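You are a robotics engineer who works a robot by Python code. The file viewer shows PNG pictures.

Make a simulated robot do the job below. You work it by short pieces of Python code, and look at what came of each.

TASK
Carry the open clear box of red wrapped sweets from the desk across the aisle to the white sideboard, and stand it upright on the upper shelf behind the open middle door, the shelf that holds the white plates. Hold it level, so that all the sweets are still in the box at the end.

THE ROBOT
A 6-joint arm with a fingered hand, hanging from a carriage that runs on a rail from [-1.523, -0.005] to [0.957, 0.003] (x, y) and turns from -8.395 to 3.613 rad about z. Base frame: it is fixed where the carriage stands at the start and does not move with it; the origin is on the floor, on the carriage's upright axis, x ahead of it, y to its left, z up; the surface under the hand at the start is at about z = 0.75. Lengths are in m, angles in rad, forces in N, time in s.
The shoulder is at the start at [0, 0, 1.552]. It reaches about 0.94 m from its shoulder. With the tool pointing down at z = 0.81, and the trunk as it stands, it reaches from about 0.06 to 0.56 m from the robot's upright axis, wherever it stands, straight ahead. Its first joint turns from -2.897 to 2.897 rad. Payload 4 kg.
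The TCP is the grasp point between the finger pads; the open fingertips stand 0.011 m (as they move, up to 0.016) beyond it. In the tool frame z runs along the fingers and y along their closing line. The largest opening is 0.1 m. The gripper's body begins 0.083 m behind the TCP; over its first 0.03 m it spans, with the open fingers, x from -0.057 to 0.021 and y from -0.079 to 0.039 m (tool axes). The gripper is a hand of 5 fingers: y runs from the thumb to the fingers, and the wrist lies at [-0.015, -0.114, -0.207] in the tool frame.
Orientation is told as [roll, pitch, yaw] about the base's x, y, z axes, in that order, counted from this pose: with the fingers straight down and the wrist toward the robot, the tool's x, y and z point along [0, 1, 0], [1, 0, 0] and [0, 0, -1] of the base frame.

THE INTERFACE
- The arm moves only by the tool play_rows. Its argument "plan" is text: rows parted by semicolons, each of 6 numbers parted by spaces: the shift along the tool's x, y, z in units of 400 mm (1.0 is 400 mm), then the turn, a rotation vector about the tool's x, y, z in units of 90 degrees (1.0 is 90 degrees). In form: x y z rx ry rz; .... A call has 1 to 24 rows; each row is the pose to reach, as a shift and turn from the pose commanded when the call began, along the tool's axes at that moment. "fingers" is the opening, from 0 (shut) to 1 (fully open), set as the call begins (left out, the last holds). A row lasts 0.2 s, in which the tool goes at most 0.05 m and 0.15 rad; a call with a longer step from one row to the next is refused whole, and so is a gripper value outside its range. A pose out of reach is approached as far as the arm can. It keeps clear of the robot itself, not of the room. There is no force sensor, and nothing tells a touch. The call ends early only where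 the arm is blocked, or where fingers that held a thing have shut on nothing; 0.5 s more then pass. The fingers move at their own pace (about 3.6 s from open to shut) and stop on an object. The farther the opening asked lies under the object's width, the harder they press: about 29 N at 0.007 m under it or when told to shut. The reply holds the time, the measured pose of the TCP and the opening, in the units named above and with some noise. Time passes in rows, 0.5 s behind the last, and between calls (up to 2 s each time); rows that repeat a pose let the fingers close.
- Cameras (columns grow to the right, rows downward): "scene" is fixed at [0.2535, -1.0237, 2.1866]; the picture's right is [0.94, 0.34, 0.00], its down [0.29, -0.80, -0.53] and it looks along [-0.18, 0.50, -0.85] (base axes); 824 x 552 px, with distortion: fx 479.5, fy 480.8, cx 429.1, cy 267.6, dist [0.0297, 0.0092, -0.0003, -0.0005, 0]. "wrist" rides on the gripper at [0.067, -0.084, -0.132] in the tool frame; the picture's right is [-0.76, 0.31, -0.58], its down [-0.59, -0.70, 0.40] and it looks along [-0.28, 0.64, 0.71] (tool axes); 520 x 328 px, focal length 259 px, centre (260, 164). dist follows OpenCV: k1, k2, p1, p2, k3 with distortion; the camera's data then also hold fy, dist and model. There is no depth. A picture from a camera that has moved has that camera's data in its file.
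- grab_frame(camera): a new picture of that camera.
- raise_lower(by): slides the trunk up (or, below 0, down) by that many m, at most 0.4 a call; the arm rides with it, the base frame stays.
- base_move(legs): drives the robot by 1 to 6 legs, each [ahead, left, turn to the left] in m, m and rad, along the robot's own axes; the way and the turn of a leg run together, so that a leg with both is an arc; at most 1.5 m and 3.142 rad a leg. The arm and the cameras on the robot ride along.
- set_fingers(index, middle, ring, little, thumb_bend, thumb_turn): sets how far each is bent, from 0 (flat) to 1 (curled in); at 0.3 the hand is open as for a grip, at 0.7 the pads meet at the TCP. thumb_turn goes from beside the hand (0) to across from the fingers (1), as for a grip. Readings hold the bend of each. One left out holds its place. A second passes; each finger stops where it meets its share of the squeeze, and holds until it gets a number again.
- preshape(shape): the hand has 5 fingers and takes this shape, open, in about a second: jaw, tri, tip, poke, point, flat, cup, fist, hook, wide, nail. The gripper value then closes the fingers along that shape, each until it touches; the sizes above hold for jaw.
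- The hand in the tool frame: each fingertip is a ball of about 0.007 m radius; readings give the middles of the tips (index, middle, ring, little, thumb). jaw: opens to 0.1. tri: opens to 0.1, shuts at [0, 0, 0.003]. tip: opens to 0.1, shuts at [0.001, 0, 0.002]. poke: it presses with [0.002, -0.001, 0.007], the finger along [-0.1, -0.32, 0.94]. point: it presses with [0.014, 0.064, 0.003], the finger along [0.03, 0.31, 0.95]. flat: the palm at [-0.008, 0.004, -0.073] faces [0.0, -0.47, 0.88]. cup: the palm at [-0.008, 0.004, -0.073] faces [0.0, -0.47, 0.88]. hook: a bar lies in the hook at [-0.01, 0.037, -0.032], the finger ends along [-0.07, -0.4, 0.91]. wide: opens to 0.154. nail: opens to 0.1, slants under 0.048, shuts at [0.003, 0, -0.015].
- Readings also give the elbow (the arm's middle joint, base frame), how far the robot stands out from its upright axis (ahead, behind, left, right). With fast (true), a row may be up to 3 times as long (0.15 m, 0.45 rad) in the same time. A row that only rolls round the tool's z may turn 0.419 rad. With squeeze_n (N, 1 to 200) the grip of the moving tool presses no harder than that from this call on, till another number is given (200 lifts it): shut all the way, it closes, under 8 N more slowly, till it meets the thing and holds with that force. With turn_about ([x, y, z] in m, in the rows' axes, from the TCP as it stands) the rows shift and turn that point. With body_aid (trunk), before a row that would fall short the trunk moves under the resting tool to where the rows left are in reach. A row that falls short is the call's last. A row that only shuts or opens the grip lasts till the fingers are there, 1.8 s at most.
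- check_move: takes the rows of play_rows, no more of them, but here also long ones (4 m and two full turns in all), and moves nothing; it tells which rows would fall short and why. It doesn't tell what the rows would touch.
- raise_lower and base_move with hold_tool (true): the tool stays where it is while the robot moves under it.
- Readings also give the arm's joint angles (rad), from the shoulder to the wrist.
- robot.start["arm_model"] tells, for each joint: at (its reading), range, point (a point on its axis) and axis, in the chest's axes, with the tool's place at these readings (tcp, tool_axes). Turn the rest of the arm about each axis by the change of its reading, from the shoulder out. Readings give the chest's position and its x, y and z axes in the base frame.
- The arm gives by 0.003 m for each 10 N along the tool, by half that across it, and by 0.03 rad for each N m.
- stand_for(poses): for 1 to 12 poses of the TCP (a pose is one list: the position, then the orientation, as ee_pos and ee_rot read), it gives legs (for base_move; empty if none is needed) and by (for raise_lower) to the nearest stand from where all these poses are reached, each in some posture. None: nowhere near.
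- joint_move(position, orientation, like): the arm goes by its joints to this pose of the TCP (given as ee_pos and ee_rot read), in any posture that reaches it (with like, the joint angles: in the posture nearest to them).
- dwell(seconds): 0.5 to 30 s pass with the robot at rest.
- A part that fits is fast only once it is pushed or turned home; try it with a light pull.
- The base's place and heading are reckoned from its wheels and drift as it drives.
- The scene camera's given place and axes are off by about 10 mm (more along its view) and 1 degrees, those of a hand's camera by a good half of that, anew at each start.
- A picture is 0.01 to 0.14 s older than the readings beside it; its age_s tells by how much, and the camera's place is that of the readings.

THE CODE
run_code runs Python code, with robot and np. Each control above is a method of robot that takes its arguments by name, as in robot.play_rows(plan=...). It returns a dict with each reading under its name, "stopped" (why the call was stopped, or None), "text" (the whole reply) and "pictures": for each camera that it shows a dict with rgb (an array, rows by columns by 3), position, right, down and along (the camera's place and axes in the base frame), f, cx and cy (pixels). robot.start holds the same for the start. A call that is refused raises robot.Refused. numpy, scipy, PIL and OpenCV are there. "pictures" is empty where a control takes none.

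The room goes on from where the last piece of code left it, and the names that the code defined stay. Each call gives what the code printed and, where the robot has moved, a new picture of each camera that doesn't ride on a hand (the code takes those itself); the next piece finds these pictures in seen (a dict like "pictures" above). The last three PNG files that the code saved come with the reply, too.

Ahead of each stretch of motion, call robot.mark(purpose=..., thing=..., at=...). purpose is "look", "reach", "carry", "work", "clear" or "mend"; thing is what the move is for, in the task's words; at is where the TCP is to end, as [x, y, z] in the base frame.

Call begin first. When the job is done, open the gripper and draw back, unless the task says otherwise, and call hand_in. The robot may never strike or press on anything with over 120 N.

Request:
begin()

```text
The code runs in /workdir/runs/start0.
t: 0.0
ee_pos: [0.2123, -0.3736, 0.9479]
ee_rot: [0.001, -0.001, -0.001]
grip_width: 0.0997
shape: jaw
bend: [0.3, 0.3, 0.3, 0.3, 0.3, 0.98]
fingertips: [[0.0058, 0.0546, -0.0005], [-0.0111, 0.0566, 0.0043], [-0.0286, 0.0573, 0.0003], [-0.0433, 0.0525, -0.021], [0.0, -0.0581, 0.0031]]
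joint angles: [1.518, 0.276, 0.0, 1.25, -1.457, -0.922, -0.075]
elbow: [0.0057, -0.1389, 1.2038]
trunk travel left (down, up): [-0.504, 0.096]
robot x, y, heading: [-0.002, -0.0013, -0.002]
stands out: [0.315, 0.094, 0.094, 0.436]
chest position: [-0.0007, 0.0003, 1.5513]
chest axes: [[1.0, 0.0, 0.0], [0.0, 1.0, 0.0], [0.0, 0.0, 1.0]]
at 0 s; pictures: scene
```

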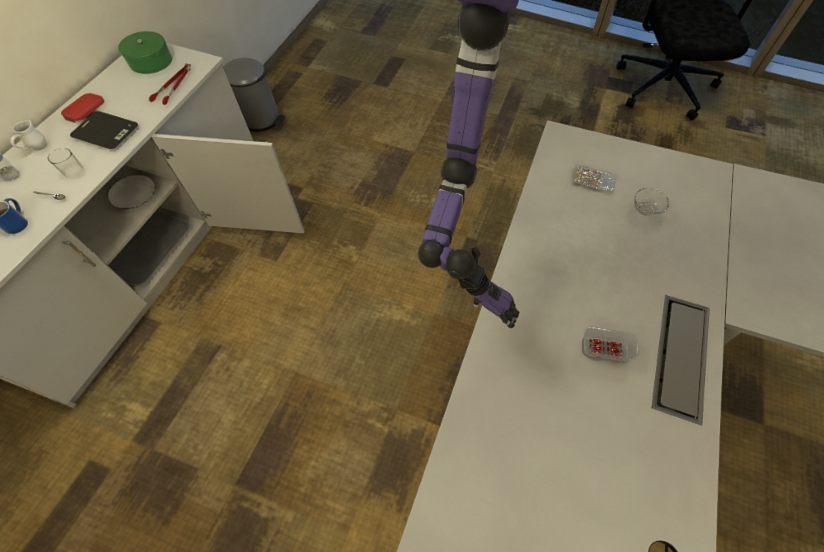

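```python
import numpy as np, cv2, json
from PIL import Image
s=robot.start
print({k:v for k,v in s.items() if k not in('pictures','text')})
print(s['text'])
a=robot.grab_frame(camera='scene'); w=robot.grab_frame(camera='wrist')
P=a['pictures']['scene']; W=w['pictures']['wrist']
print({k:v for k,v in P.items() if k!='rgb'}); print({k:v for k,v in W.items() if k!='rgb'})
def crop(P,box,sc,name):
    im=Image.fromarray(P['rgb']).crop(box); im=im.resize((im.width*sc,im.height*sc),Image.BICUBIC); im.save(name)
crop(P,(560,300,670,390),9,'box.png'); crop(P,(30,110,320,340),4,'cab.png'); crop(W,(0,0,520,328),2,'wr.png')
```

```text
{'stopped': None, 't': 0.0, 'ee_pos': [0.2123, -0.3736, 0.9479], 'ee_rot': [0.001, -0.001, -0.001], 'grip_width': 0.0997, 'shape': 'jaw', 'bend': [0.3, 0.3, 0.3, 0.3, 0.3, 0.98], 'fingertips': [[0.0058, 0.0546, -0.0005], [-0.0111, 0.0566, 0.0043], [-0.0286, 0.0573, 0.0003], [-0.0433, 0.0525, -0.021], [0.0, -0.0581, 0.0031]], 'joint angles': [1.518, 0.276, 0.0, 1.25, -1.457, -0.922, -0.075], 'elbow': [0.0057, -0.1389, 1.2038], 'trunk travel left (down, up)': [-0.504, 0.096], 'robot x, y, heading': [-0.002, -0.0013, -0.002], 'stands out': [0.315, 0.094, 0.094, 0.436], 'chest position': [-0.0007, 0.0003, 1.5513], 'chest axes': [[1.0, 0.0, 0.0], [0.0, 1.0, 0.0], [0.0, 0.0, 1.0]], 'arm_model': {'at': [1.51774, 0.27524, 0.0, 1.25018, -1.4577, -0.92136, -0.07522], 'range': [[-2.86234, 2.86234], [-1.15192, 2.16421], [0.0, 0.0], [0.03491, 2.56563], [-1.46608, 1.46608], [-2.00713, 2.00713], [-3.00197, 3.00197]], 'point': [[0.0, 0.0, 0.1028], [0.0, 0.0, 0.0], [0.0016, -0.0302, -0.1071], [0.0073, -0.1368, -0.347], [0.0204, -0.3842, -0.3958], [0.0984, -0.3889, -0.3962], [0.1405, -0.3889, -0.4521]], 'axis': [[0.0, 0.0, -1.0], [-0.9986, -0.0531, 0.0], [0.0, 0.0,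 0.0], [-0.9986, -0.0531, 0.0], [-0.0024, 0.0453, -0.999], [-0.06, -0.9972, -0.0451], [0.6017, -0.0001, -0.7987]], 'slides': [False, False, False, False, False, False, False], 'tcp': [0.2126, -0.3739, -0.6031], 'tool_axes': [[0.0, 1.0, -0.0001], [1.0, 0.0, -0.0002], [-0.0002, -0.0001, -1.0]]}}
t: 0.0
ee_pos: [0.2123, -0.3736, 0.9479]
ee_rot: [0.001, -0.001, -0.001]
grip_width: 0.0997
shape: jaw
bend: [0.3, 0.3, 0.3, 0.3, 0.3, 0.98]
fingertips: [[0.0058, 0.0546, -0.0005], [-0.0111, 0.0566, 0.0043], [-0.0286, 0.0573, 0.0003], [-0.0433, 0.0525, -0.021], [0.0, -0.0581, 0.0031]]
joint angles: [1.518, 0.276, 0.0, 1.25, -1.457, -0.922, -0.075]
elbow: [0.0057, -0.1389, 1.2038]
trunk travel left (down, up): [-0.504, 0.096]
robot x, y, heading: [-0.002, -0.0013, -0.002]
stands out: [0.315, 0.094, 0.094, 0.436]
chest position: [-0.0007, 0.0003, 1.5513]
chest axes: [[1.0, 0.0, 0.0], [0.0, 1.0, 0.0], [0.0, 0.0, 1.0]]
{'position': array([ 0.2535, -1.0237,  2.1866]), 'right': array([0.9391, 0.3438, 0.    ]), 'down': array([ 0.2919, -0.7973, -0.5283]), 'along': array([-0.1816,  0.4961, -0.8491]), 'f': 479.5, 'cx': 429.1, 'cy': 267.6, 'fy': 480.8, 'dist': array([ 0.0297,  0.0092, -0.0003, -0.0005,  0.    ]), 'model': 'radial', 'age_s': 0.076}
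{'position': array([ 0.1274, -0.3069,  1.0813]), 'right': array([ 0.3068, -0.7577,  0.576 ]), 'down': array([-0.7033, -0.5882, -0.3992]), 'along': array([ 0.6413, -0.2826, -0.7134]), 'f': 259.4, 'cx': 260.0, 'cy': 164.0, 'age_s': 0.037}
at 0 s; pictures: box.png, cab.png, wr.png
```

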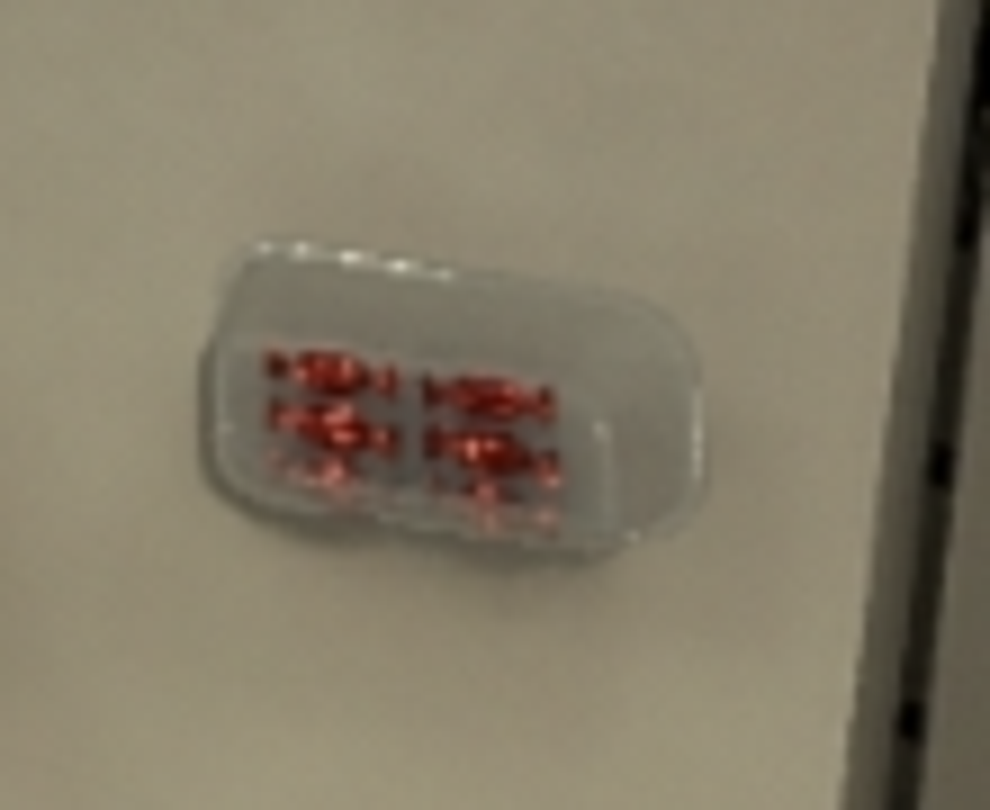

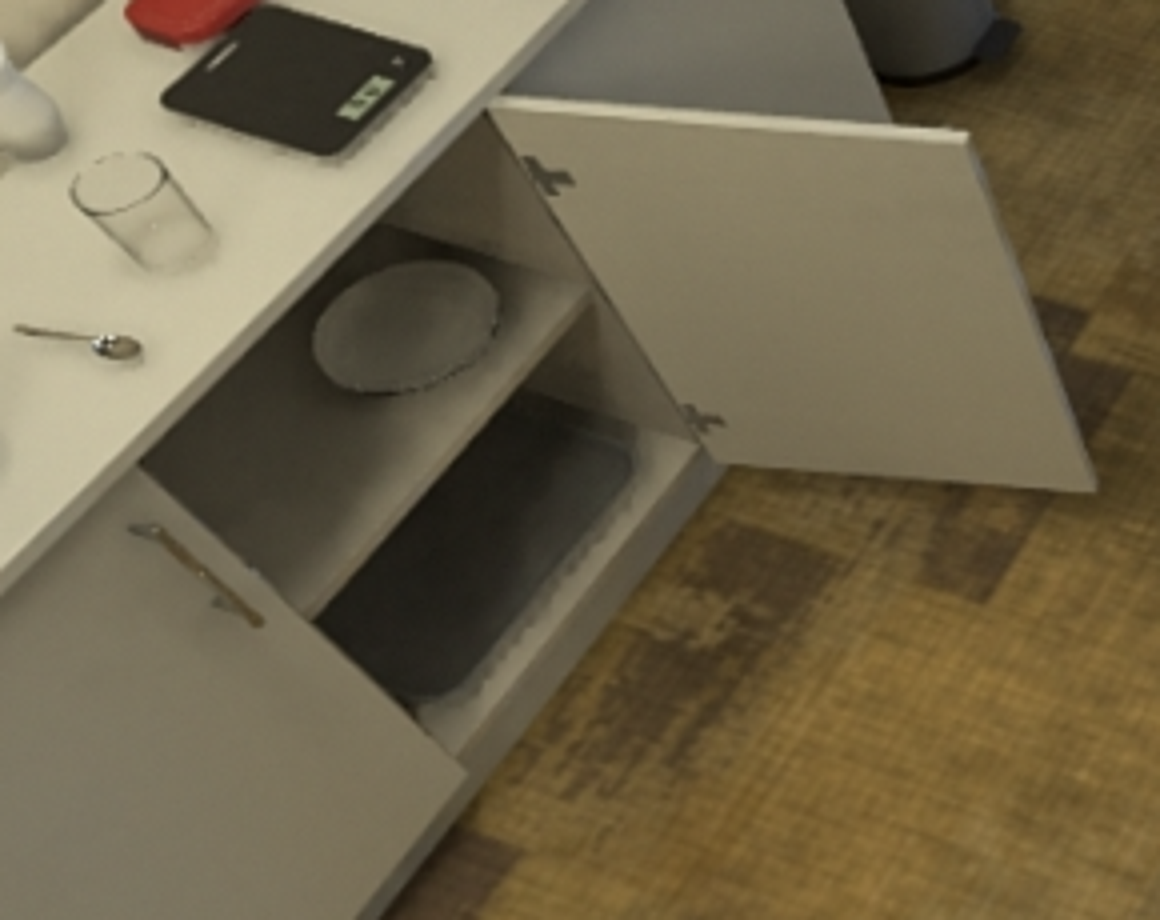

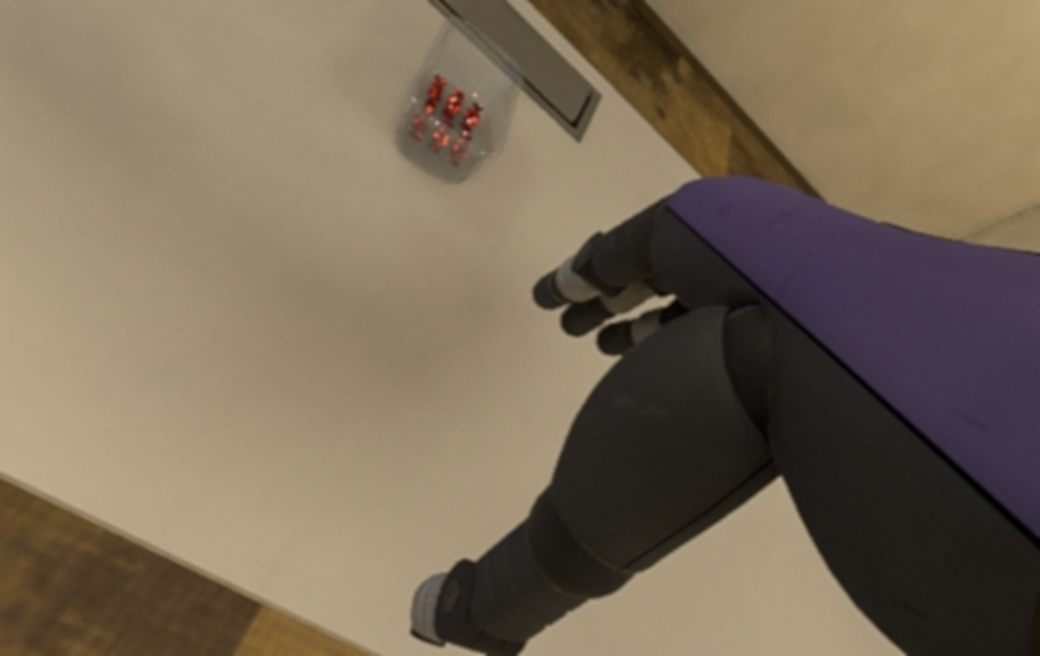

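```python
from scipy.spatial.transform import Rotation as Rot
from scipy.optimize import least_squares
np.set_printoptions(precision=4,suppress=True,linewidth=160)
def avg(cam,n=8):
    fs=[robot.grab_frame(camera=cam)['pictures'][cam] for _ in range(n)]
    Q=dict(fs[-1]); Q['rgb']=np.clip(np.mean([f['rgb'].astype(float) for f in fs],0)+.5,0,255).astype(np.uint8)
    for k in('position','right','down','along'): Q[k]=np.mean([f[k] for f in fs],0)
    return Q
def Kd(P): return np.array([[P['f'],0,P['cx']],[0,P.get('fy',P['f']),P['cy']],[0,0,1.]]), np.array(P.get('dist',np.zeros(5)),float)
def RC(P): return np.array([P['right'],P['down'],P['along']])
def ray(P,uv):
    K,d=Kd(P); n=cv2.undistortPoints(np.array([[uv]],float),K,d)[0,0]
    v=RC(P).T@np.array([n[0],n[1],1]); return v/np.linalg.norm(v)
def hit(P,uv,z,ax=2):
    v=ray(P,uv); return P['position']+v*(z-P['position'][ax])/v[ax]
def proj(P,X):
    X=np.atleast_2d(np.array(X,float)); K,d=Kd(P); c=(X-P['position'])@RC(P).T
    return cv2.projectPoints(c,np.zeros(3),np.zeros(3),K,d)[0][:,0]
def tri(obs):
    A=np.zeros((3,3));b=np.zeros(3)
    for P,uv in obs:
        v=ray(P,uv);M=np.eye(3)-np.outer(v,v);A+=M;b+=M@P['position']
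    X=np.linalg.solve(A,b); return X,[ (proj(P,X)[0]-uv).round(1) for P,uv in obs]
def crop(P,box,sc,name,lines=[],pts=[],stretch=False,grid=10):
    a=P['rgb'][box[1]:box[3],box[0]:box[2]].astype(float)
    if stretch:
        lo,hi=np.percentile(a,[1,99.5]) if stretch is True else stretch
        a=(a-lo)/(hi-lo)*255
    im=cv2.resize(np.clip(a,0,255).astype(np.uint8),None,fx=sc,fy=sc,interpolation=cv2.INTER_CUBIC)
    T=lambda p:(int(round((p[0]-box[0]+.5)*sc)),int(round((p[1]-box[1]+.5)*sc)))
    if grid:
        for x in range(-(-box[0]//grid)*grid,box[2],grid):
            q=T((x,0))[0]; cv2.line(im,(q,0),(q,8),(255,255,0),1); cv2.putText(im,str(x),(q-12,20),0,.4,(255,255,0),1)
        for y in range(-(-box[1]//grid)*grid,box[3],grid):
            q=T((0,y))[1]; cv2.line(im,(0,q),(8,q),(255,255,0),1); cv2.putText(im,str(y),(10,q+4),0,.4,(255,255,0),1)
    for L in lines:
        L=np.array(L); ok=((L-P['position'])@P['along'])>0.02
        uv=proj(P,L)
        for i in range(len(uv)-1):
            if ok[i] and ok[i+1] and np.abs(uv[i:i+2]).max()<5000: cv2.line(im,T(uv[i]),T(uv[i+1]),(0,255,0),1,cv2.LINE_AA)
    for p in pts: cv2.circle(im,T(proj(P,p)[0]),3,(0,255,255),1)
    Image.fromarray(im).save(name)
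P0=avg('scene');W0=avg('wrist')
crop(P0,(570,315,650,375),12,'box.png',stretch=(60,190)); crop(W0,(180,0,280,100),10,'wr.png',stretch=(60,200))
for n,uv in dict(deskc=(547,121),deskl=(397,551),desk2=(733,164),desk3=(717,551)).items(): print(n,hit(P0,uv,.75))
for n,uv in dict(floor1=(74,407),floor2=(211,228),doorbot=(304,233)).items(): print(n,hit(P0,uv,0),hit(P0,uv,.08))
for z in(.7,.75,.8,.85,.9): print(z,hit(P0,(223,57),z),hit(P0,(0,280),z),hit(P0,(153,134),z),hit(P0,(271,143),z))
print(hit(P0,(606,349),.76))
crop(P0,(0,20,330,420),3,'cab.png',stretch=(0,200),grid=20)
```

```text
deskc [0.1695 0.6912 0.75  ]
deskl [ 0.1624 -1.0132  0.75  ]
desk2 [0.9231 0.6924 0.75  ]
desk3 [ 0.9234 -0.7266  0.75  ]
floor1 [-1.4514 -0.9784  0.    ] [-1.3891 -0.98    0.08  ]
floor2 [-1.4543  0.0779  0.    ] [-1.3918  0.0376  0.08  ]
doorbot [-0.9512  0.2266  0.    ] [-0.9071  0.1809  0.08  ]
0.7 [-1.4379  0.6409  0.7   ] [-1.4545 -0.7187  0.7   ] [-1.4236  0.0723  0.7   ] [-0.9235  0.2039  0.7   ]
0.75 [-1.381   0.5849  0.75  ] [-1.397 -0.729  0.75 ] [-1.3672  0.0355  0.75  ] [-0.8839  0.1626  0.75  ]
0.8 [-1.3241  0.5289  0.8   ] [-1.3396 -0.7392  0.8   ] [-1.3108 -0.0014  0.8   ] [-0.8443  0.1213  0.8   ]
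0.85 [-1.2672  0.4729  0.85  ] [-1.2821 -0.7495  0.85  ] [-1.2544 -0.0383  0.85  ] [-0.8047  0.08    0.85  ]
0.9 [-1.2103  0.4169  0.9   ] [-1.2247 -0.7597  0.9   ] [-1.198  -0.0751  0.9   ] [-0.7651  0.0388  0.9   ]
[ 0.5767 -0.2817  0.76  ]
at 0 s; pictures: box.png, wr.png, cab.png
```

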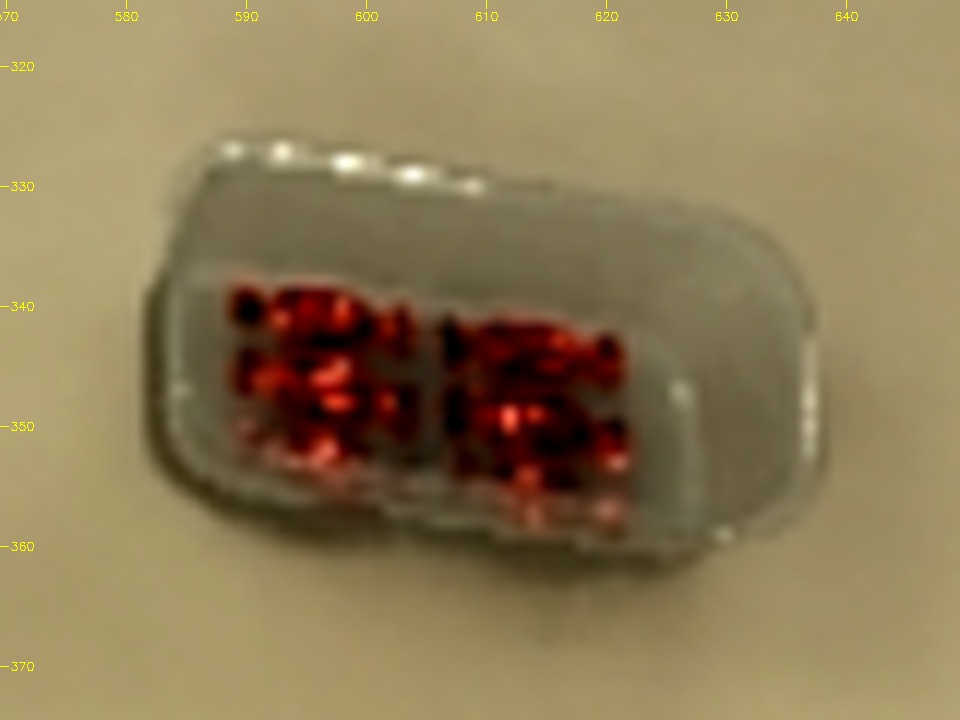

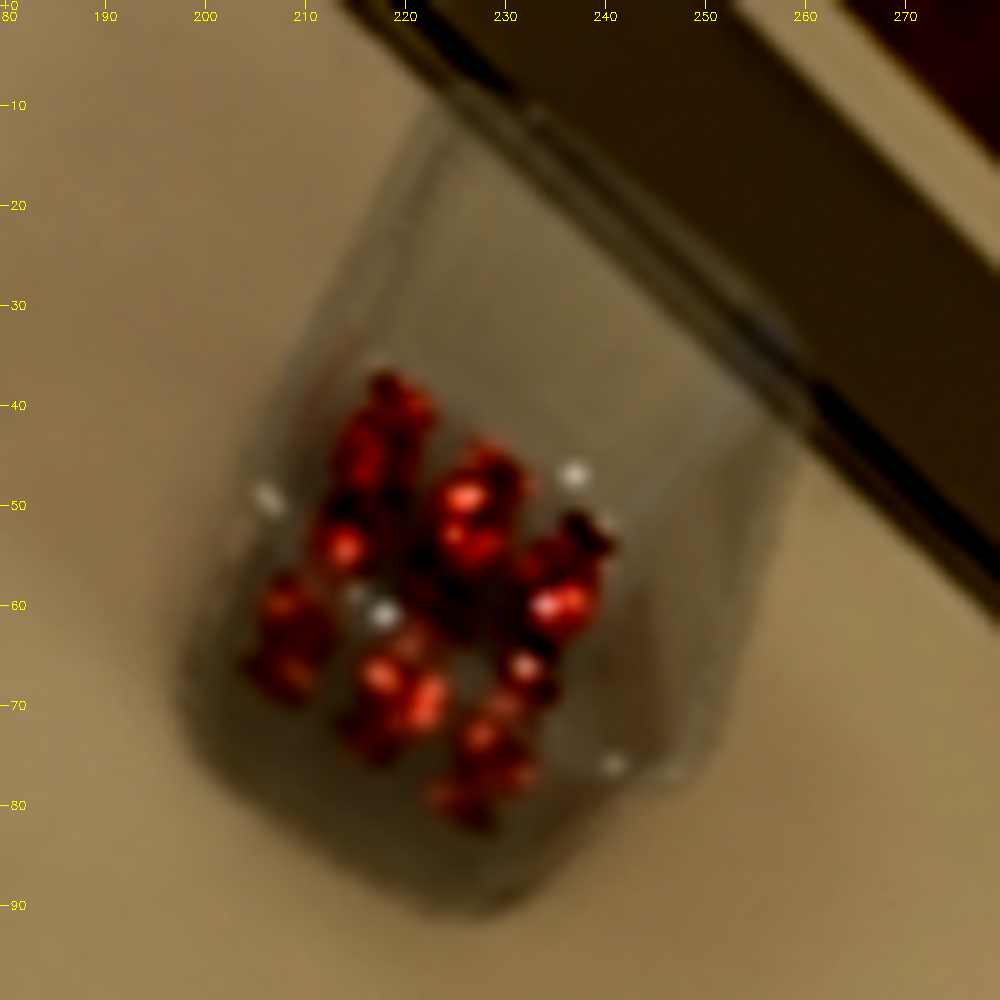

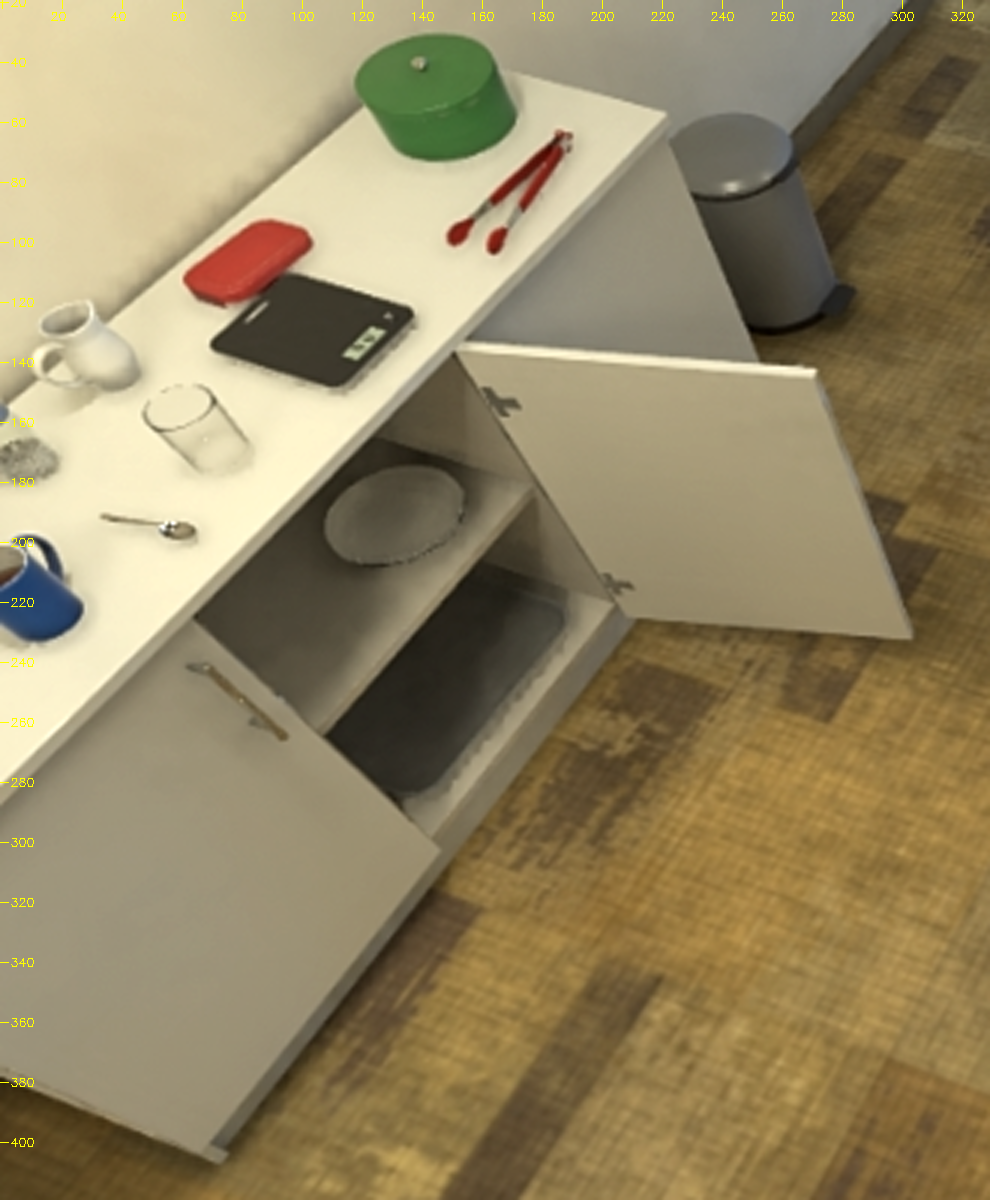

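```python
print(tri([(P0,(605,348.5)),(W0,(222.5,61))]))
crop(P0,(640,280,725,430),7,'a.png'); crop(W0,(200,0,370,110),6,'b.png'); crop(P0,(50,120,220,320),6,'c.png',stretch=(20,170))
```

```text
(array([ 0.5752, -0.2769,  0.7543]), [array([ 0.2, -0.3]), array([0.2, 0.6])])
at 0 s; pictures: a.png, b.png, c.png
```

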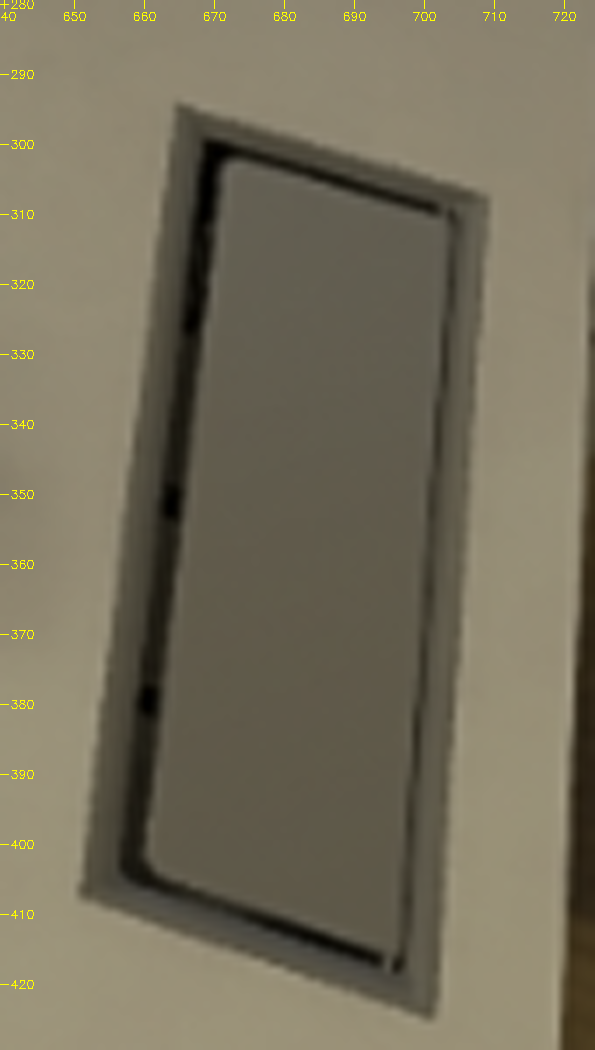

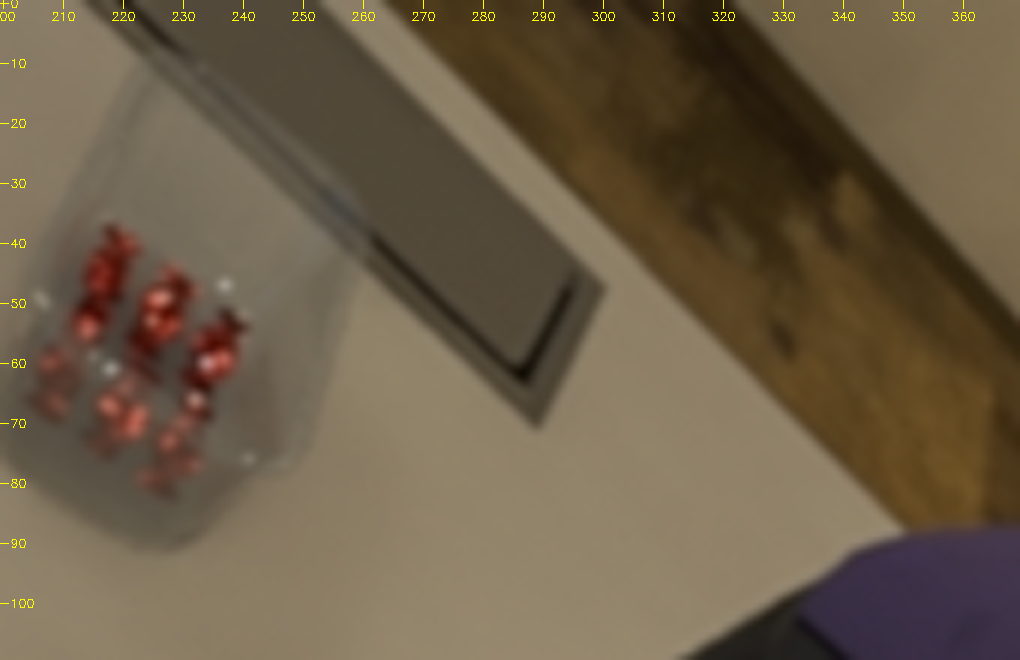

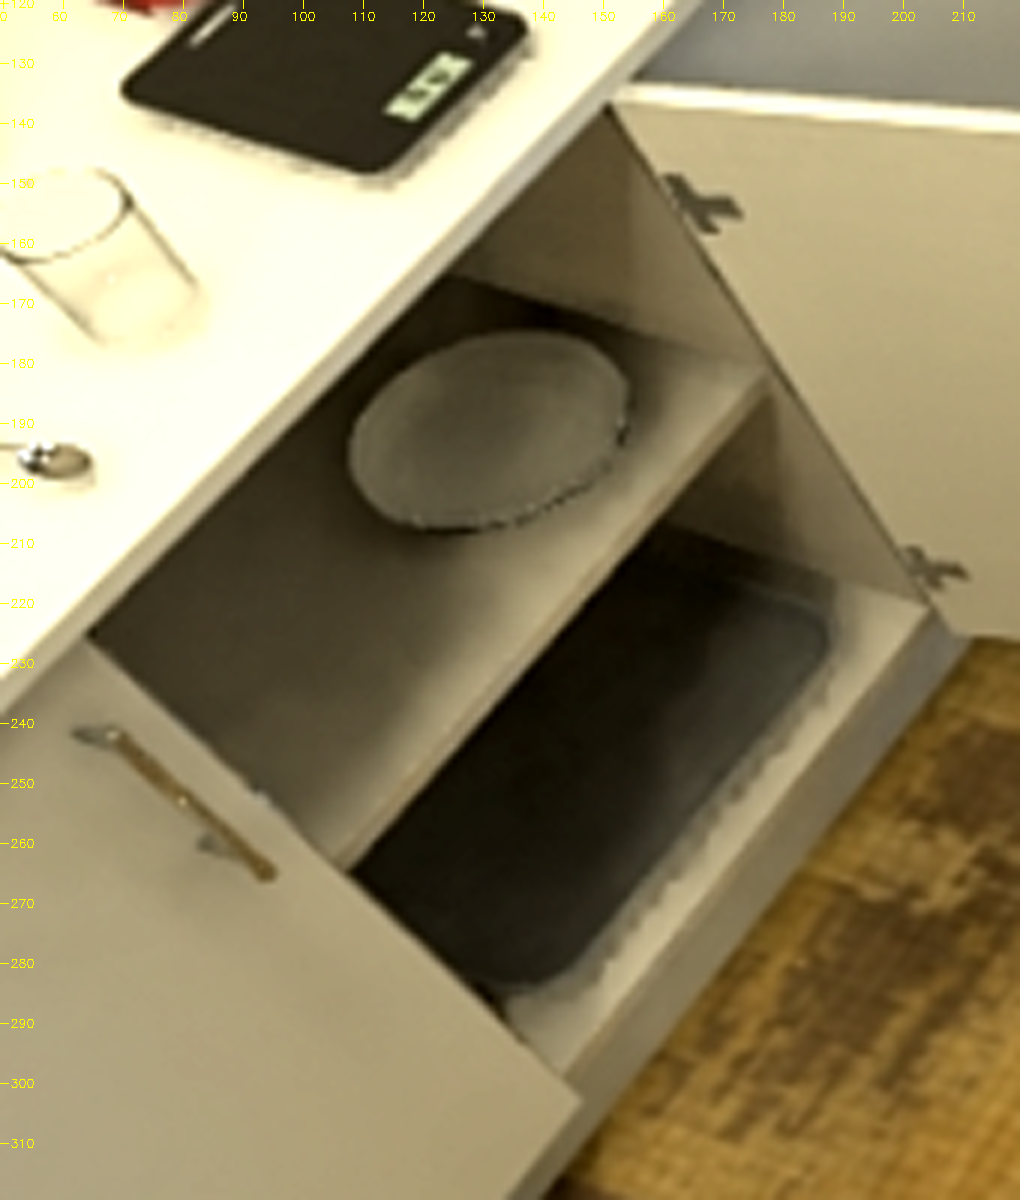

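```python
print(tri([(P0,(650.5,407.3)),(W0,(289,71.2))]));print(tri([(P0,(701.6,425)),(W0,(300.5,47.5))]))
for uv in[(211.5,226),(140,319),(75,406)]: print('floor',hit(P0,uv,0))
for X in(-1.453,-1.435,-1.47):
  print(X)
  for n,uv in dict(bottomR=(204,220.5),bottomL=(143.5,299),shelfR=(176.5,181),shelfL=(105,263),shelfLlow=(107.5,265),topRunder=(150.5,136.5),topLunder=(63.5,225),doorLbot=(146.5,303),topedge=(50,233),topedge2=(161,121),topcorner=(221.5,57)).items(): print('  ',n,hit(P0,uv,X,0))
for z in (.41,.44):
  print([hit(P0,uv,z) for uv in[(107.5,195),(154.5,186),(123,208),(139,174.5),(131,191)]])
def rrect(c,L,Wd,r,yaw,z,n=8):
    pts=[]
    for k,(sx,sy) in enumerate([(1,1),(-1,1),(-1,-1),(1,-1)]):
        for t in np.linspace(0,np.pi/2,n):
            a=t+k*np.pi/2; pts.append([sx*(L/2-r)+r*np.cos(a),sy*(Wd/2-r)+r*np.sin(a)])
    pts.append(pts[0]); pts=np.array(pts); R=np.array([[np.cos(yaw),-np.sin(yaw)],[np.sin(yaw),np.cos(yaw)]])
    return np.c_[pts@R.T+c[:2],np.full(len(pts),z)]
for z in(.80,.81,.82):
  print(z,'S',[hit(P0,uv,z)[:2] for uv in[(589,327),(609,330),(637,348),(630,359),(602,356.5),(583.5,343)]])
  print(z,'W',[hit(W0,uv,z)[:2] for uv in[(222,10),(206,40),(260,45),(251,74),(241,76),(218,61),(206,49),(255,32),(233,11)]])
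print([hit(P0,uv,.757)[:2] for uv in[(596,340.5),(614,343.5),(596.5,346.5),(614,349.5)]],[hit(W0,uv,.757)[:2] for uv in[(208,62),(217,45),(220,69),(226.5,51),(229,76),(235,59)]])
```

```text
(array([ 0.7326, -0.412 ,  0.7488]), [array([ 0.7, -0.8]), array([0.2, 1.3])])
(array([ 0.8754, -0.4118,  0.7485]), [array([ 0.8, -1. ]), array([0.2, 1.4])])
floor [-1.4596  0.0908  0.    ]
floor [-1.4614 -0.523   0.    ]
floor [-1.4506 -0.9734  0.    ]
-1.453
   bottomR [-1.453   0.0662  0.0835]
   bottomL [-1.453  -0.4456  0.0793]
   shelfR [-1.453   0.0595  0.4047]
   shelfL [-1.453  -0.4442  0.4061]
   shelfLlow [-1.453  -0.4432  0.3885]
   topRunder [-1.453   0.0745  0.6743]
   topLunder [-1.453  -0.4442  0.6773]
   doorLbot [-1.453  -0.4498  0.0447]
   topedge [-1.453  -0.4975  0.6938]
   topedge2 [-1.453   0.1607  0.6899]
   topcorner [-1.453   0.6464  0.6927]
-1.435
   bottomR [-1.435   0.0547  0.1057]
   bottomL [-1.435  -0.4517  0.1015]
   shelfR [-1.435   0.0481  0.4235]
   shelfL [-1.435  -0.4503  0.4248]
   shelfLlow [-1.435  -0.4494  0.4075]
   topRunder [-1.435   0.0629  0.6903]
   topLunder [-1.435  -0.4503  0.6932]
   doorLbot [-1.435  -0.4559  0.0673]
   topedge [-1.435  -0.503   0.7096]
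   topedge2 [-1.435   0.1482  0.7057]
   topcorner [-1.435   0.6288  0.7084]
-1.47
   bottomR [-1.47    0.077   0.0625]
   bottomL [-1.47   -0.4398  0.0583]
   shelfR [-1.47    0.0703  0.387 ]
   shelfL [-1.47   -0.4384  0.3883]
   shelfLlow [-1.47   -0.4375  0.3706]
   topRunder [-1.47    0.0854  0.6592]
   topLunder [-1.47   -0.4384  0.6622]
   doorLbot [-1.47   -0.4441  0.0233]
   topedge [-1.47   -0.4922  0.679 ]
   topedge2 [-1.47    0.1725  0.675 ]
   topcorner [-1.47    0.663   0.6778]
[array([-1.6933, -0.1301,  0.41  ]), array([-1.5258, -0.007 ,  0.41  ]), array([-1.5761, -0.1697,  0.41  ]), array([-1.6402,  0.0286,  0.41  ]), array([-1.6084, -0.0717,  0.41  ])]
[array([-1.6604, -0.1452,  0.44  ]), array([-1.4958, -0.0242,  0.44  ]), array([-1.5452, -0.1841,  0.44  ]), array([-1.6082,  0.0108,  0.44  ]), array([-1.577 , -0.0877,  0.44  ])]
0.8 S [array([ 0.506 , -0.2468]), array([ 0.5664, -0.2355]), array([ 0.6556, -0.2664]), array([ 0.6404, -0.3098]), array([ 0.5601, -0.331 ]), array([ 0.4997, -0.3066])]
0.8 W [array([ 0.636 , -0.2178]), array([ 0.5274, -0.2385]), array([ 0.6388, -0.3137]), array([ 0.541 , -0.3316]), array([ 0.5163, -0.3194]), array([ 0.5054, -0.2749]), array([ 0.5085, -0.2487]), array([ 0.6633, -0.29  ]), array([ 0.663, -0.232])]
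0.81 S [array([ 0.5042, -0.2524]), array([ 0.5641, -0.2412]), array([ 0.6527, -0.2718]), array([ 0.6376, -0.3149]), array([ 0.5579, -0.336 ]), array([ 0.4979, -0.3118])]
0.81 W [array([ 0.6179, -0.221 ]), array([ 0.5132, -0.2409]), array([ 0.6206, -0.3134]), array([ 0.5263, -0.3307]), array([ 0.5025, -0.319 ]), array([ 0.4919, -0.2761]), array([ 0.495 , -0.2507]), array([ 0.6443, -0.2906]), array([ 0.644 , -0.2347])]
0.82 S [array([ 0.5024, -0.258 ]), array([ 0.5618, -0.2469]), array([ 0.6498, -0.2773]), array([ 0.6348, -0.32  ]), array([ 0.5557, -0.341 ]), array([ 0.4961, -0.317 ])]
0.82 W [array([ 0.5998, -0.2241]), array([ 0.499 , -0.2433]), array([ 0.6024, -0.3132]), array([ 0.5116, -0.3298]), array([ 0.4887, -0.3185]), array([ 0.4785, -0.2772]), array([ 0.4814, -0.2528]), array([ 0.6252, -0.2912]), array([ 0.6249, -0.2373])]
[array([ 0.543 , -0.2621]), array([ 0.5981, -0.2526]), array([ 0.548, -0.282]), array([ 0.6012, -0.2731])] [array([ 0.5407, -0.2584]), array([ 0.6006, -0.2484]), array([ 0.5484, -0.2824]), array([ 0.6071, -0.2691]), array([ 0.5502, -0.3031]), array([ 0.6061, -0.2917])]
at 0 s; pictures: none, as the robot has not moved
```

```python
bc=np.array([.5755,-.2775]);byaw=np.radians(10.5)
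def boxlines(c,yaw,z0=.749,H=.052,L=.16,Wd=.092,l=.14,w=.074):
    return [rrect(np.array(c),L,Wd,.022,yaw,z0+H),rrect(np.array(c),l,w,.018,yaw,z0)]
crop(P0,(570,315,650,375),12,'box.png',stretch=(60,190),lines=boxlines(bc,byaw)); crop(W0,(180,0,280,100),10,'wr.png',stretch=(60,200),lines=boxlines(bc,byaw))
AM=robot.start['arm_model']; q0=np.array(AM['at']); pt=np.array(AM['point']); ax=np.array(AM['axis']); rng=np.array(AM['range'])
R0=np.array([[0,1,0],[1,0,0],[0,0,-1.]]).T
def fk(q,chest=(0,0,1.5513),hd=0):
    R=Rot.from_euler('z',hd).as_matrix();t=np.array(chest,float);J=[]
    for i in range(7):
        J.append(R@pt[i]+t)
        if i==2: continue
        Ri=Rot.from_rotvec(ax[i]/np.linalg.norm(ax[i])*(q[i]-q0[i])).as_matrix()
        t=t+R@(pt[i]-Ri@pt[i]);R=R@Ri
    return R@np.array(AM['tcp'])+t,R@np.array(AM['tool_axes']).T,np.array(J)
idx=[0,1,3,4,5,6]
def ik(p,R,qs,chest=(0,0,1.5513),hd=0):
    def full(x): q=np.zeros(7);q[idx]=x;return q
    def f(x):
        pp,RR,_=fk(full(x),chest,hd);return np.r_[pp-p,.3*Rot.from_matrix(RR@R.T).as_rotvec()]
    r=least_squares(f,np.clip(np.array(qs)[idx],rng[idx,0]+1e-4,rng[idx,1]-1e-4),bounds=(rng[idx,0],rng[idx,1]))
    return full(r.x),np.linalg.norm(r.fun)
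def Rg(yaw,th):
    s,c=np.sin(th),np.cos(th)
    return Rot.from_euler('z',yaw).as_matrix()@np.array([[c,0,s],[0,-1,0],[s,0,-c]]).T
def pose(r): return np.array(r['ee_pos']),Rot.from_euler('xyz',r['ee_rot']).as_matrix()@R0
def rpy(R): return Rot.from_matrix(R@R0.T).as_euler('xyz')
p,R,J=fk(q0)
crop(P0,(400,140,540,340),5,'arm.png',pts=list(J)+[p,W0['position']]+[p+R@np.array(t) for t in robot.start['fingertips']],stretch=(0,160),grid=20)
th=np.radians(38)
for cx in(0,.1,.2):
  for cz in (1.5513,1.45,1.35):
    print('desk',cx,cz,*ik(np.array([.59,-.275,.788]),Rg(byaw,th),[.5,.3,0,1,0,0,0],(cx,0,cz)))
for yw in(205,220,235):
  for cx in(-.95,-1.05,-1.15):
    q,e=ik(np.array([-1.575,-.325,.445]),Rg(np.radians(yw),th),[0,.3,0,1,0,0,0],(cx,0,1.06),np.radians(-140))
    print('cab',yw,cx,q,round(e,4),fk(q,(cx,0,1.06),np.radians(-140))[2][3:6].round(3).tolist())
```

```text
desk 0 1.5513 [0.3876 0.566  0.     0.2159 0.2185 0.0524 1.1306] 0.06856791671972517
desk 0 1.45 [ 0.3673  0.5097  0.      0.5089  0.2617 -0.1513  1.0899] 4.970303654418151e-11
desk 0 1.35 [ 0.3577  0.3185  0.      1.1592  0.3224 -0.5926  0.9523] 9.183337084641574e-12
desk 0.1 1.5513 [0.4829 0.4619 0.     0.2164 0.1697 0.1849 1.0857] 0.016788642752120837
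desk 0.1 1.45 [ 0.477   0.1341  0.      1.0928  0.1857 -0.3438  0.9945] 8.41743858467241e-13
desk 0.1 1.35 [ 0.4673  0.0497  0.      1.5154  0.2343 -0.6751  0.916 ] 4.819255890641395e-09
desk 0.2 1.5513 [0.6746 0.1081 0.     0.7418 0.0218 0.0401 0.9328] 4.70839840888271e-11
desk 0.2 1.45 [ 0.6741 -0.1065  0.      1.3692  0.0238 -0.3726  0.9236] 1.7338311081063249e-09
desk 0.2 1.35 [ 0.6724 -0.1788  0.      1.7533  0.0304 -0.6844  0.9142] 4.8920779122551725e-14
cab 205 -0.95 [-0.0548  0.8115  0.      0.1753  0.7861 -0.3645  1.5394] 0.0557 [[-1.165, -0.202, 0.832], [-1.302, -0.33, 0.663], [-1.374, -0.321, 0.632]]
cab 205 -1.05 [-0.2322  0.7621  0.      0.1505  0.9593 -0.416   1.6434] 0.0132 [[-1.219, -0.227, 0.817], [-1.324, -0.367, 0.635], [-1.396, -0.357, 0.608]]
cab 205 -1.15 [-0.4439  0.495   0.      0.6286  1.2507 -0.6119  1.4708] 0.0 [[-1.237, -0.19, 0.751], [-1.324, -0.38, 0.609], [-1.401, -0.37, 0.599]]
cab 220 -0.95 [ 0.0016  0.7777  0.      0.199   0.627  -0.2442  1.3872] 0.0268 [[-1.17, -0.184, 0.822], [-1.313, -0.304, 0.651], [-1.383, -0.302, 0.616]]
cab 220 -1.05 [-0.1799  0.482   0.      0.6962  0.8578 -0.4529  1.2959] 0.0 [[-1.181, -0.158, 0.749], [-1.319, -0.324, 0.618], [-1.395, -0.323, 0.599]]
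cab 220 -1.15 [-0.3962  0.2688  0.      1.028   1.0956 -0.5775  1.2291] 0.0 [[-1.212, -0.12, 0.712], [-1.317, -0.324, 0.608], [-1.395, -0.323, 0.599]]
cab 235 -0.95 [ 0.0925  0.7549  0.      0.2118  0.4045 -0.1378  1.2099] 0.0047 [[-1.182, -0.16, 0.815], [-1.333, -0.265, 0.643], [-1.399, -0.274, 0.602]]
cab 235 -1.05 [-0.0649  0.3186  0.      0.981   0.5847 -0.4618  1.1057] 0.0 [[-1.16, -0.105, 0.719], [-1.326, -0.264, 0.616], [-1.402, -0.277, 0.599]]
cab 235 -1.15 [-0.2855  0.1125  0.      1.2602  0.8033 -0.5504  1.0976] 0.0 [[-1.194, -0.066, 0.695], [-1.325, -0.263, 0.609], [-1.402, -0.277, 0.599]]
at 0 s; pictures: box.png, wr.png, arm.png
```

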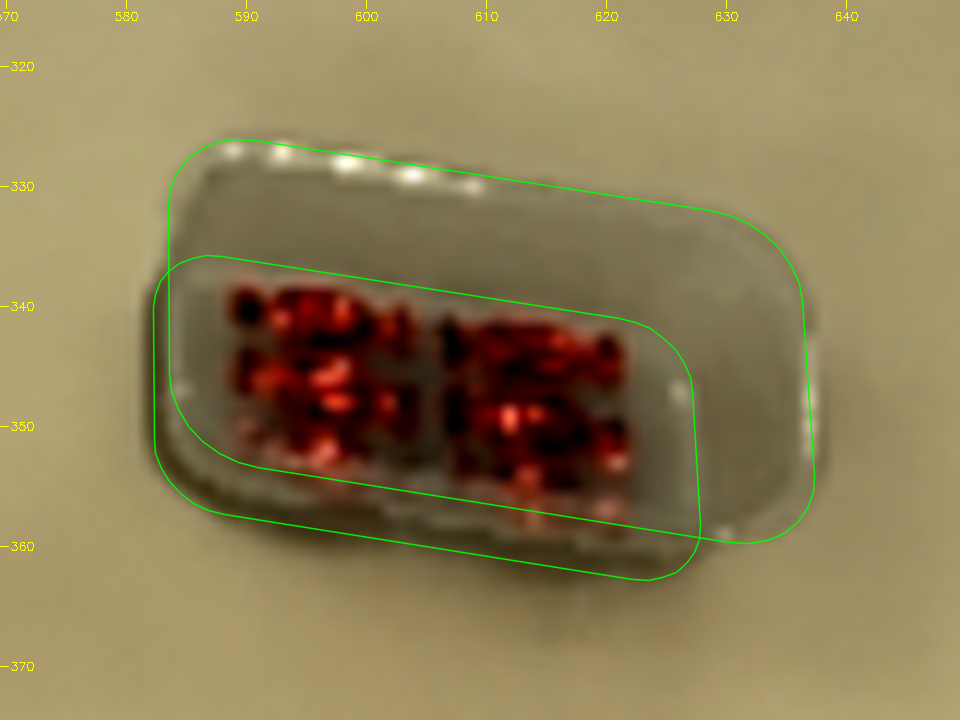

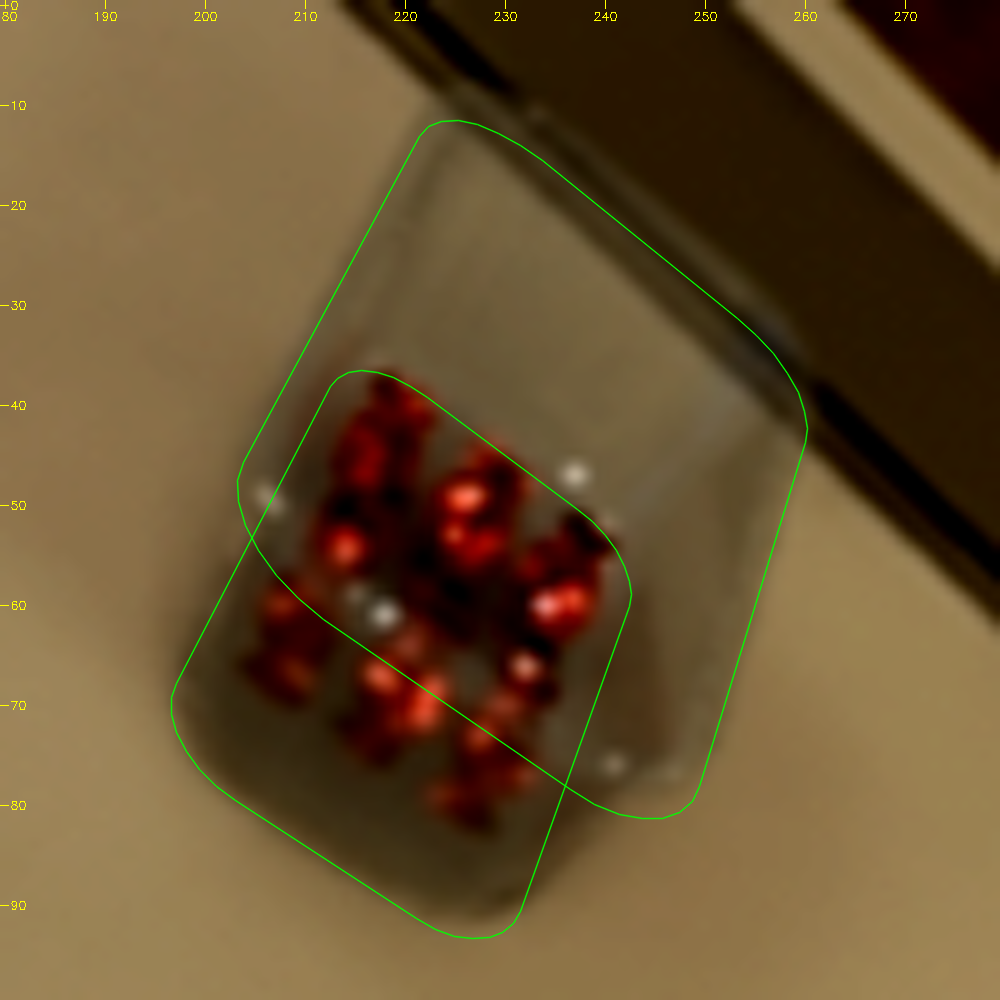

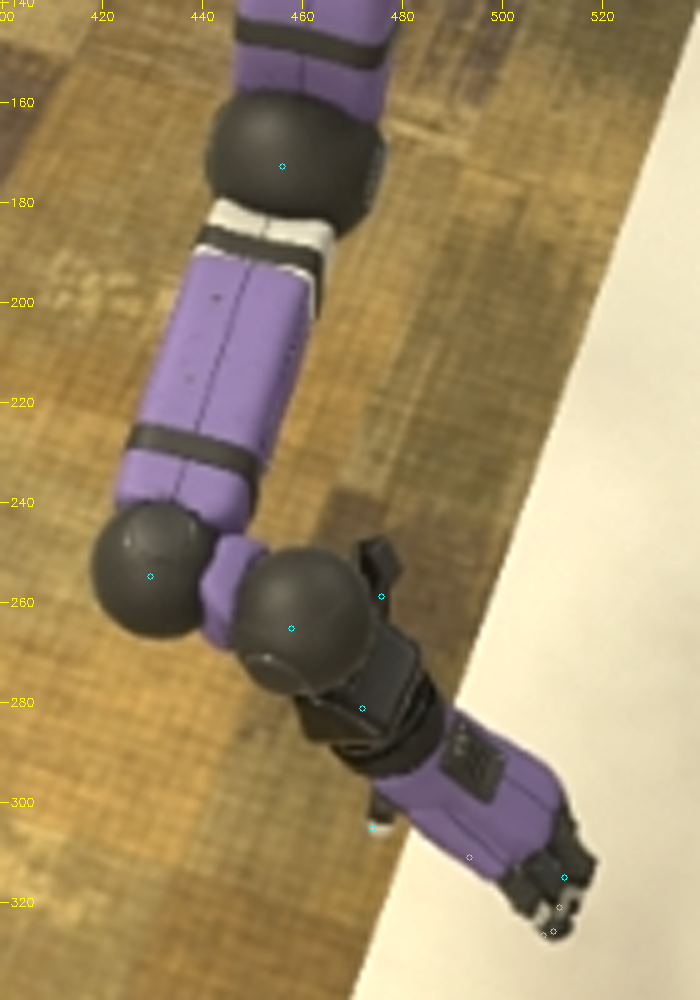

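```python
Rc=Rg(np.radians(225),th)
poses=[list(map(float,np.r_[p,rpy(Rc)])) for p in([-1.575,-.325,.445],[-1.33,-.325,.48])]
print(robot.stand_for(poses=poses)['text'])
Rd=Rg(byaw,th)
poses=[list(map(float,np.r_[p,rpy(Rd)])) for p in([.59,-.275,.788],[.54,-.285,.87])]
print(robot.stand_for(poses=poses)['text'])
from scipy.spatial.transform import Slerp
def smooth(n): 
    t=np.arange(1,n+1)/n; return t*t*(3-2*t)
def trap(n,a=.25):
    t=np.arange(1,n+1)/n; v=1/(1-a)
    return np.where(t<a,v*t*t/(2*a),np.where(t>1-a,1-v*(1-t)**2/(2*a),v*(t-a/2)))
def path(p0,Ra,p1,Rb,n,via=None):
    S=Slerp([0,1],Rot.from_matrix([Ra,Rb])); out=[]
    for s in np.clip(trap(n),0,1):
        p=p0+(p1-p0)*s if via is None else (1-s)**2*p0+2*s*(1-s)*np.array(via)+s*s*p1
        out.append((p,S(s).as_matrix()))
    return out
def rows(p0,Ra,pth):
    return '; '.join(' '.join('%.5f'%v for v in np.r_[Ra.T@(p-p0)/.4,Rot.from_matrix(Ra.T@R).as_rotvec()/(np.pi/2)]) for p,R in pth)
pg=np.array([.59,-.275,.788]); pre=pg-Rd[:,2]*.085
q=q0
for p,R in path(np.array([.4123,-.3736,.9479]),R0,pre,Rd,15):
    q,e=ik(p,R,q,(.2,0,1.5513)); print(p,q,round(e,4))
```

```text
legs: [[-1.2033, -0.0041, 0.0]]
by: -0.4
legs: []
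by: -0.3
[ 0.4138 -0.3725  0.9468] [ 1.5177  0.268   0.      1.253  -1.4458 -0.9149 -0.0707] 0.0
[ 0.4183 -0.3694  0.9435] [ 1.5148  0.2489  0.      1.2611 -1.4099 -0.8961 -0.0537] 0.0
[ 0.4258 -0.3641  0.938 ] [ 1.5083  0.2166  0.      1.2745 -1.3491 -0.864  -0.0246] 0.0
[ 0.4361 -0.3568  0.9303] [ 1.4956  0.1711  0.      1.2924 -1.2626 -0.8178  0.0176] 0.0
[ 0.4474 -0.3489  0.9221] [ 1.4759  0.1216  0.      1.3101 -1.1656 -0.765   0.0664] 0.0
[ 0.4586 -0.3409  0.9138] [ 1.4484  0.0729  0.      1.3253 -1.0645 -0.7088  0.1199] 0.0
[ 0.4698 -0.333   0.9056] [ 1.4115  0.0259  0.      1.3372 -0.9586 -0.6487  0.1801] 0.0
[ 0.481  -0.3251  0.8973] [ 1.3632 -0.018   0.      1.3449 -0.847  -0.5848  0.2492] 0.0
[ 0.4923 -0.3172  0.8891] [ 1.3012 -0.0576  0.      1.3477 -0.7283 -0.5175  0.33  ] 0.0
[ 0.5035 -0.3093  0.8808] [ 1.2233 -0.0914  0.      1.3448 -0.6008 -0.4485  0.4255] 0.0
[ 0.5147 -0.3014  0.8725] [ 1.1279 -0.1177  0.      1.335  -0.4628 -0.3802  0.5384] 0.0
[ 0.5251 -0.294   0.8649] [ 1.0236 -0.1336  0.      1.3184 -0.3249 -0.3213  0.6603] 0.0
[ 0.5326 -0.2888  0.8594] [ 0.9396 -0.1392  0.      1.3009 -0.2196 -0.2837  0.7588] 0.0
[ 0.537  -0.2856  0.8561] [ 0.8862 -0.1399  0.      1.2879 -0.1546 -0.2638  0.822 ] 0.0
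[ 0.5385 -0.2845  0.855 ] [ 0.868  -0.1397  0.      1.2831 -0.1327 -0.2577  0.8437] 0.0
at 0 s; pictures: scene
```

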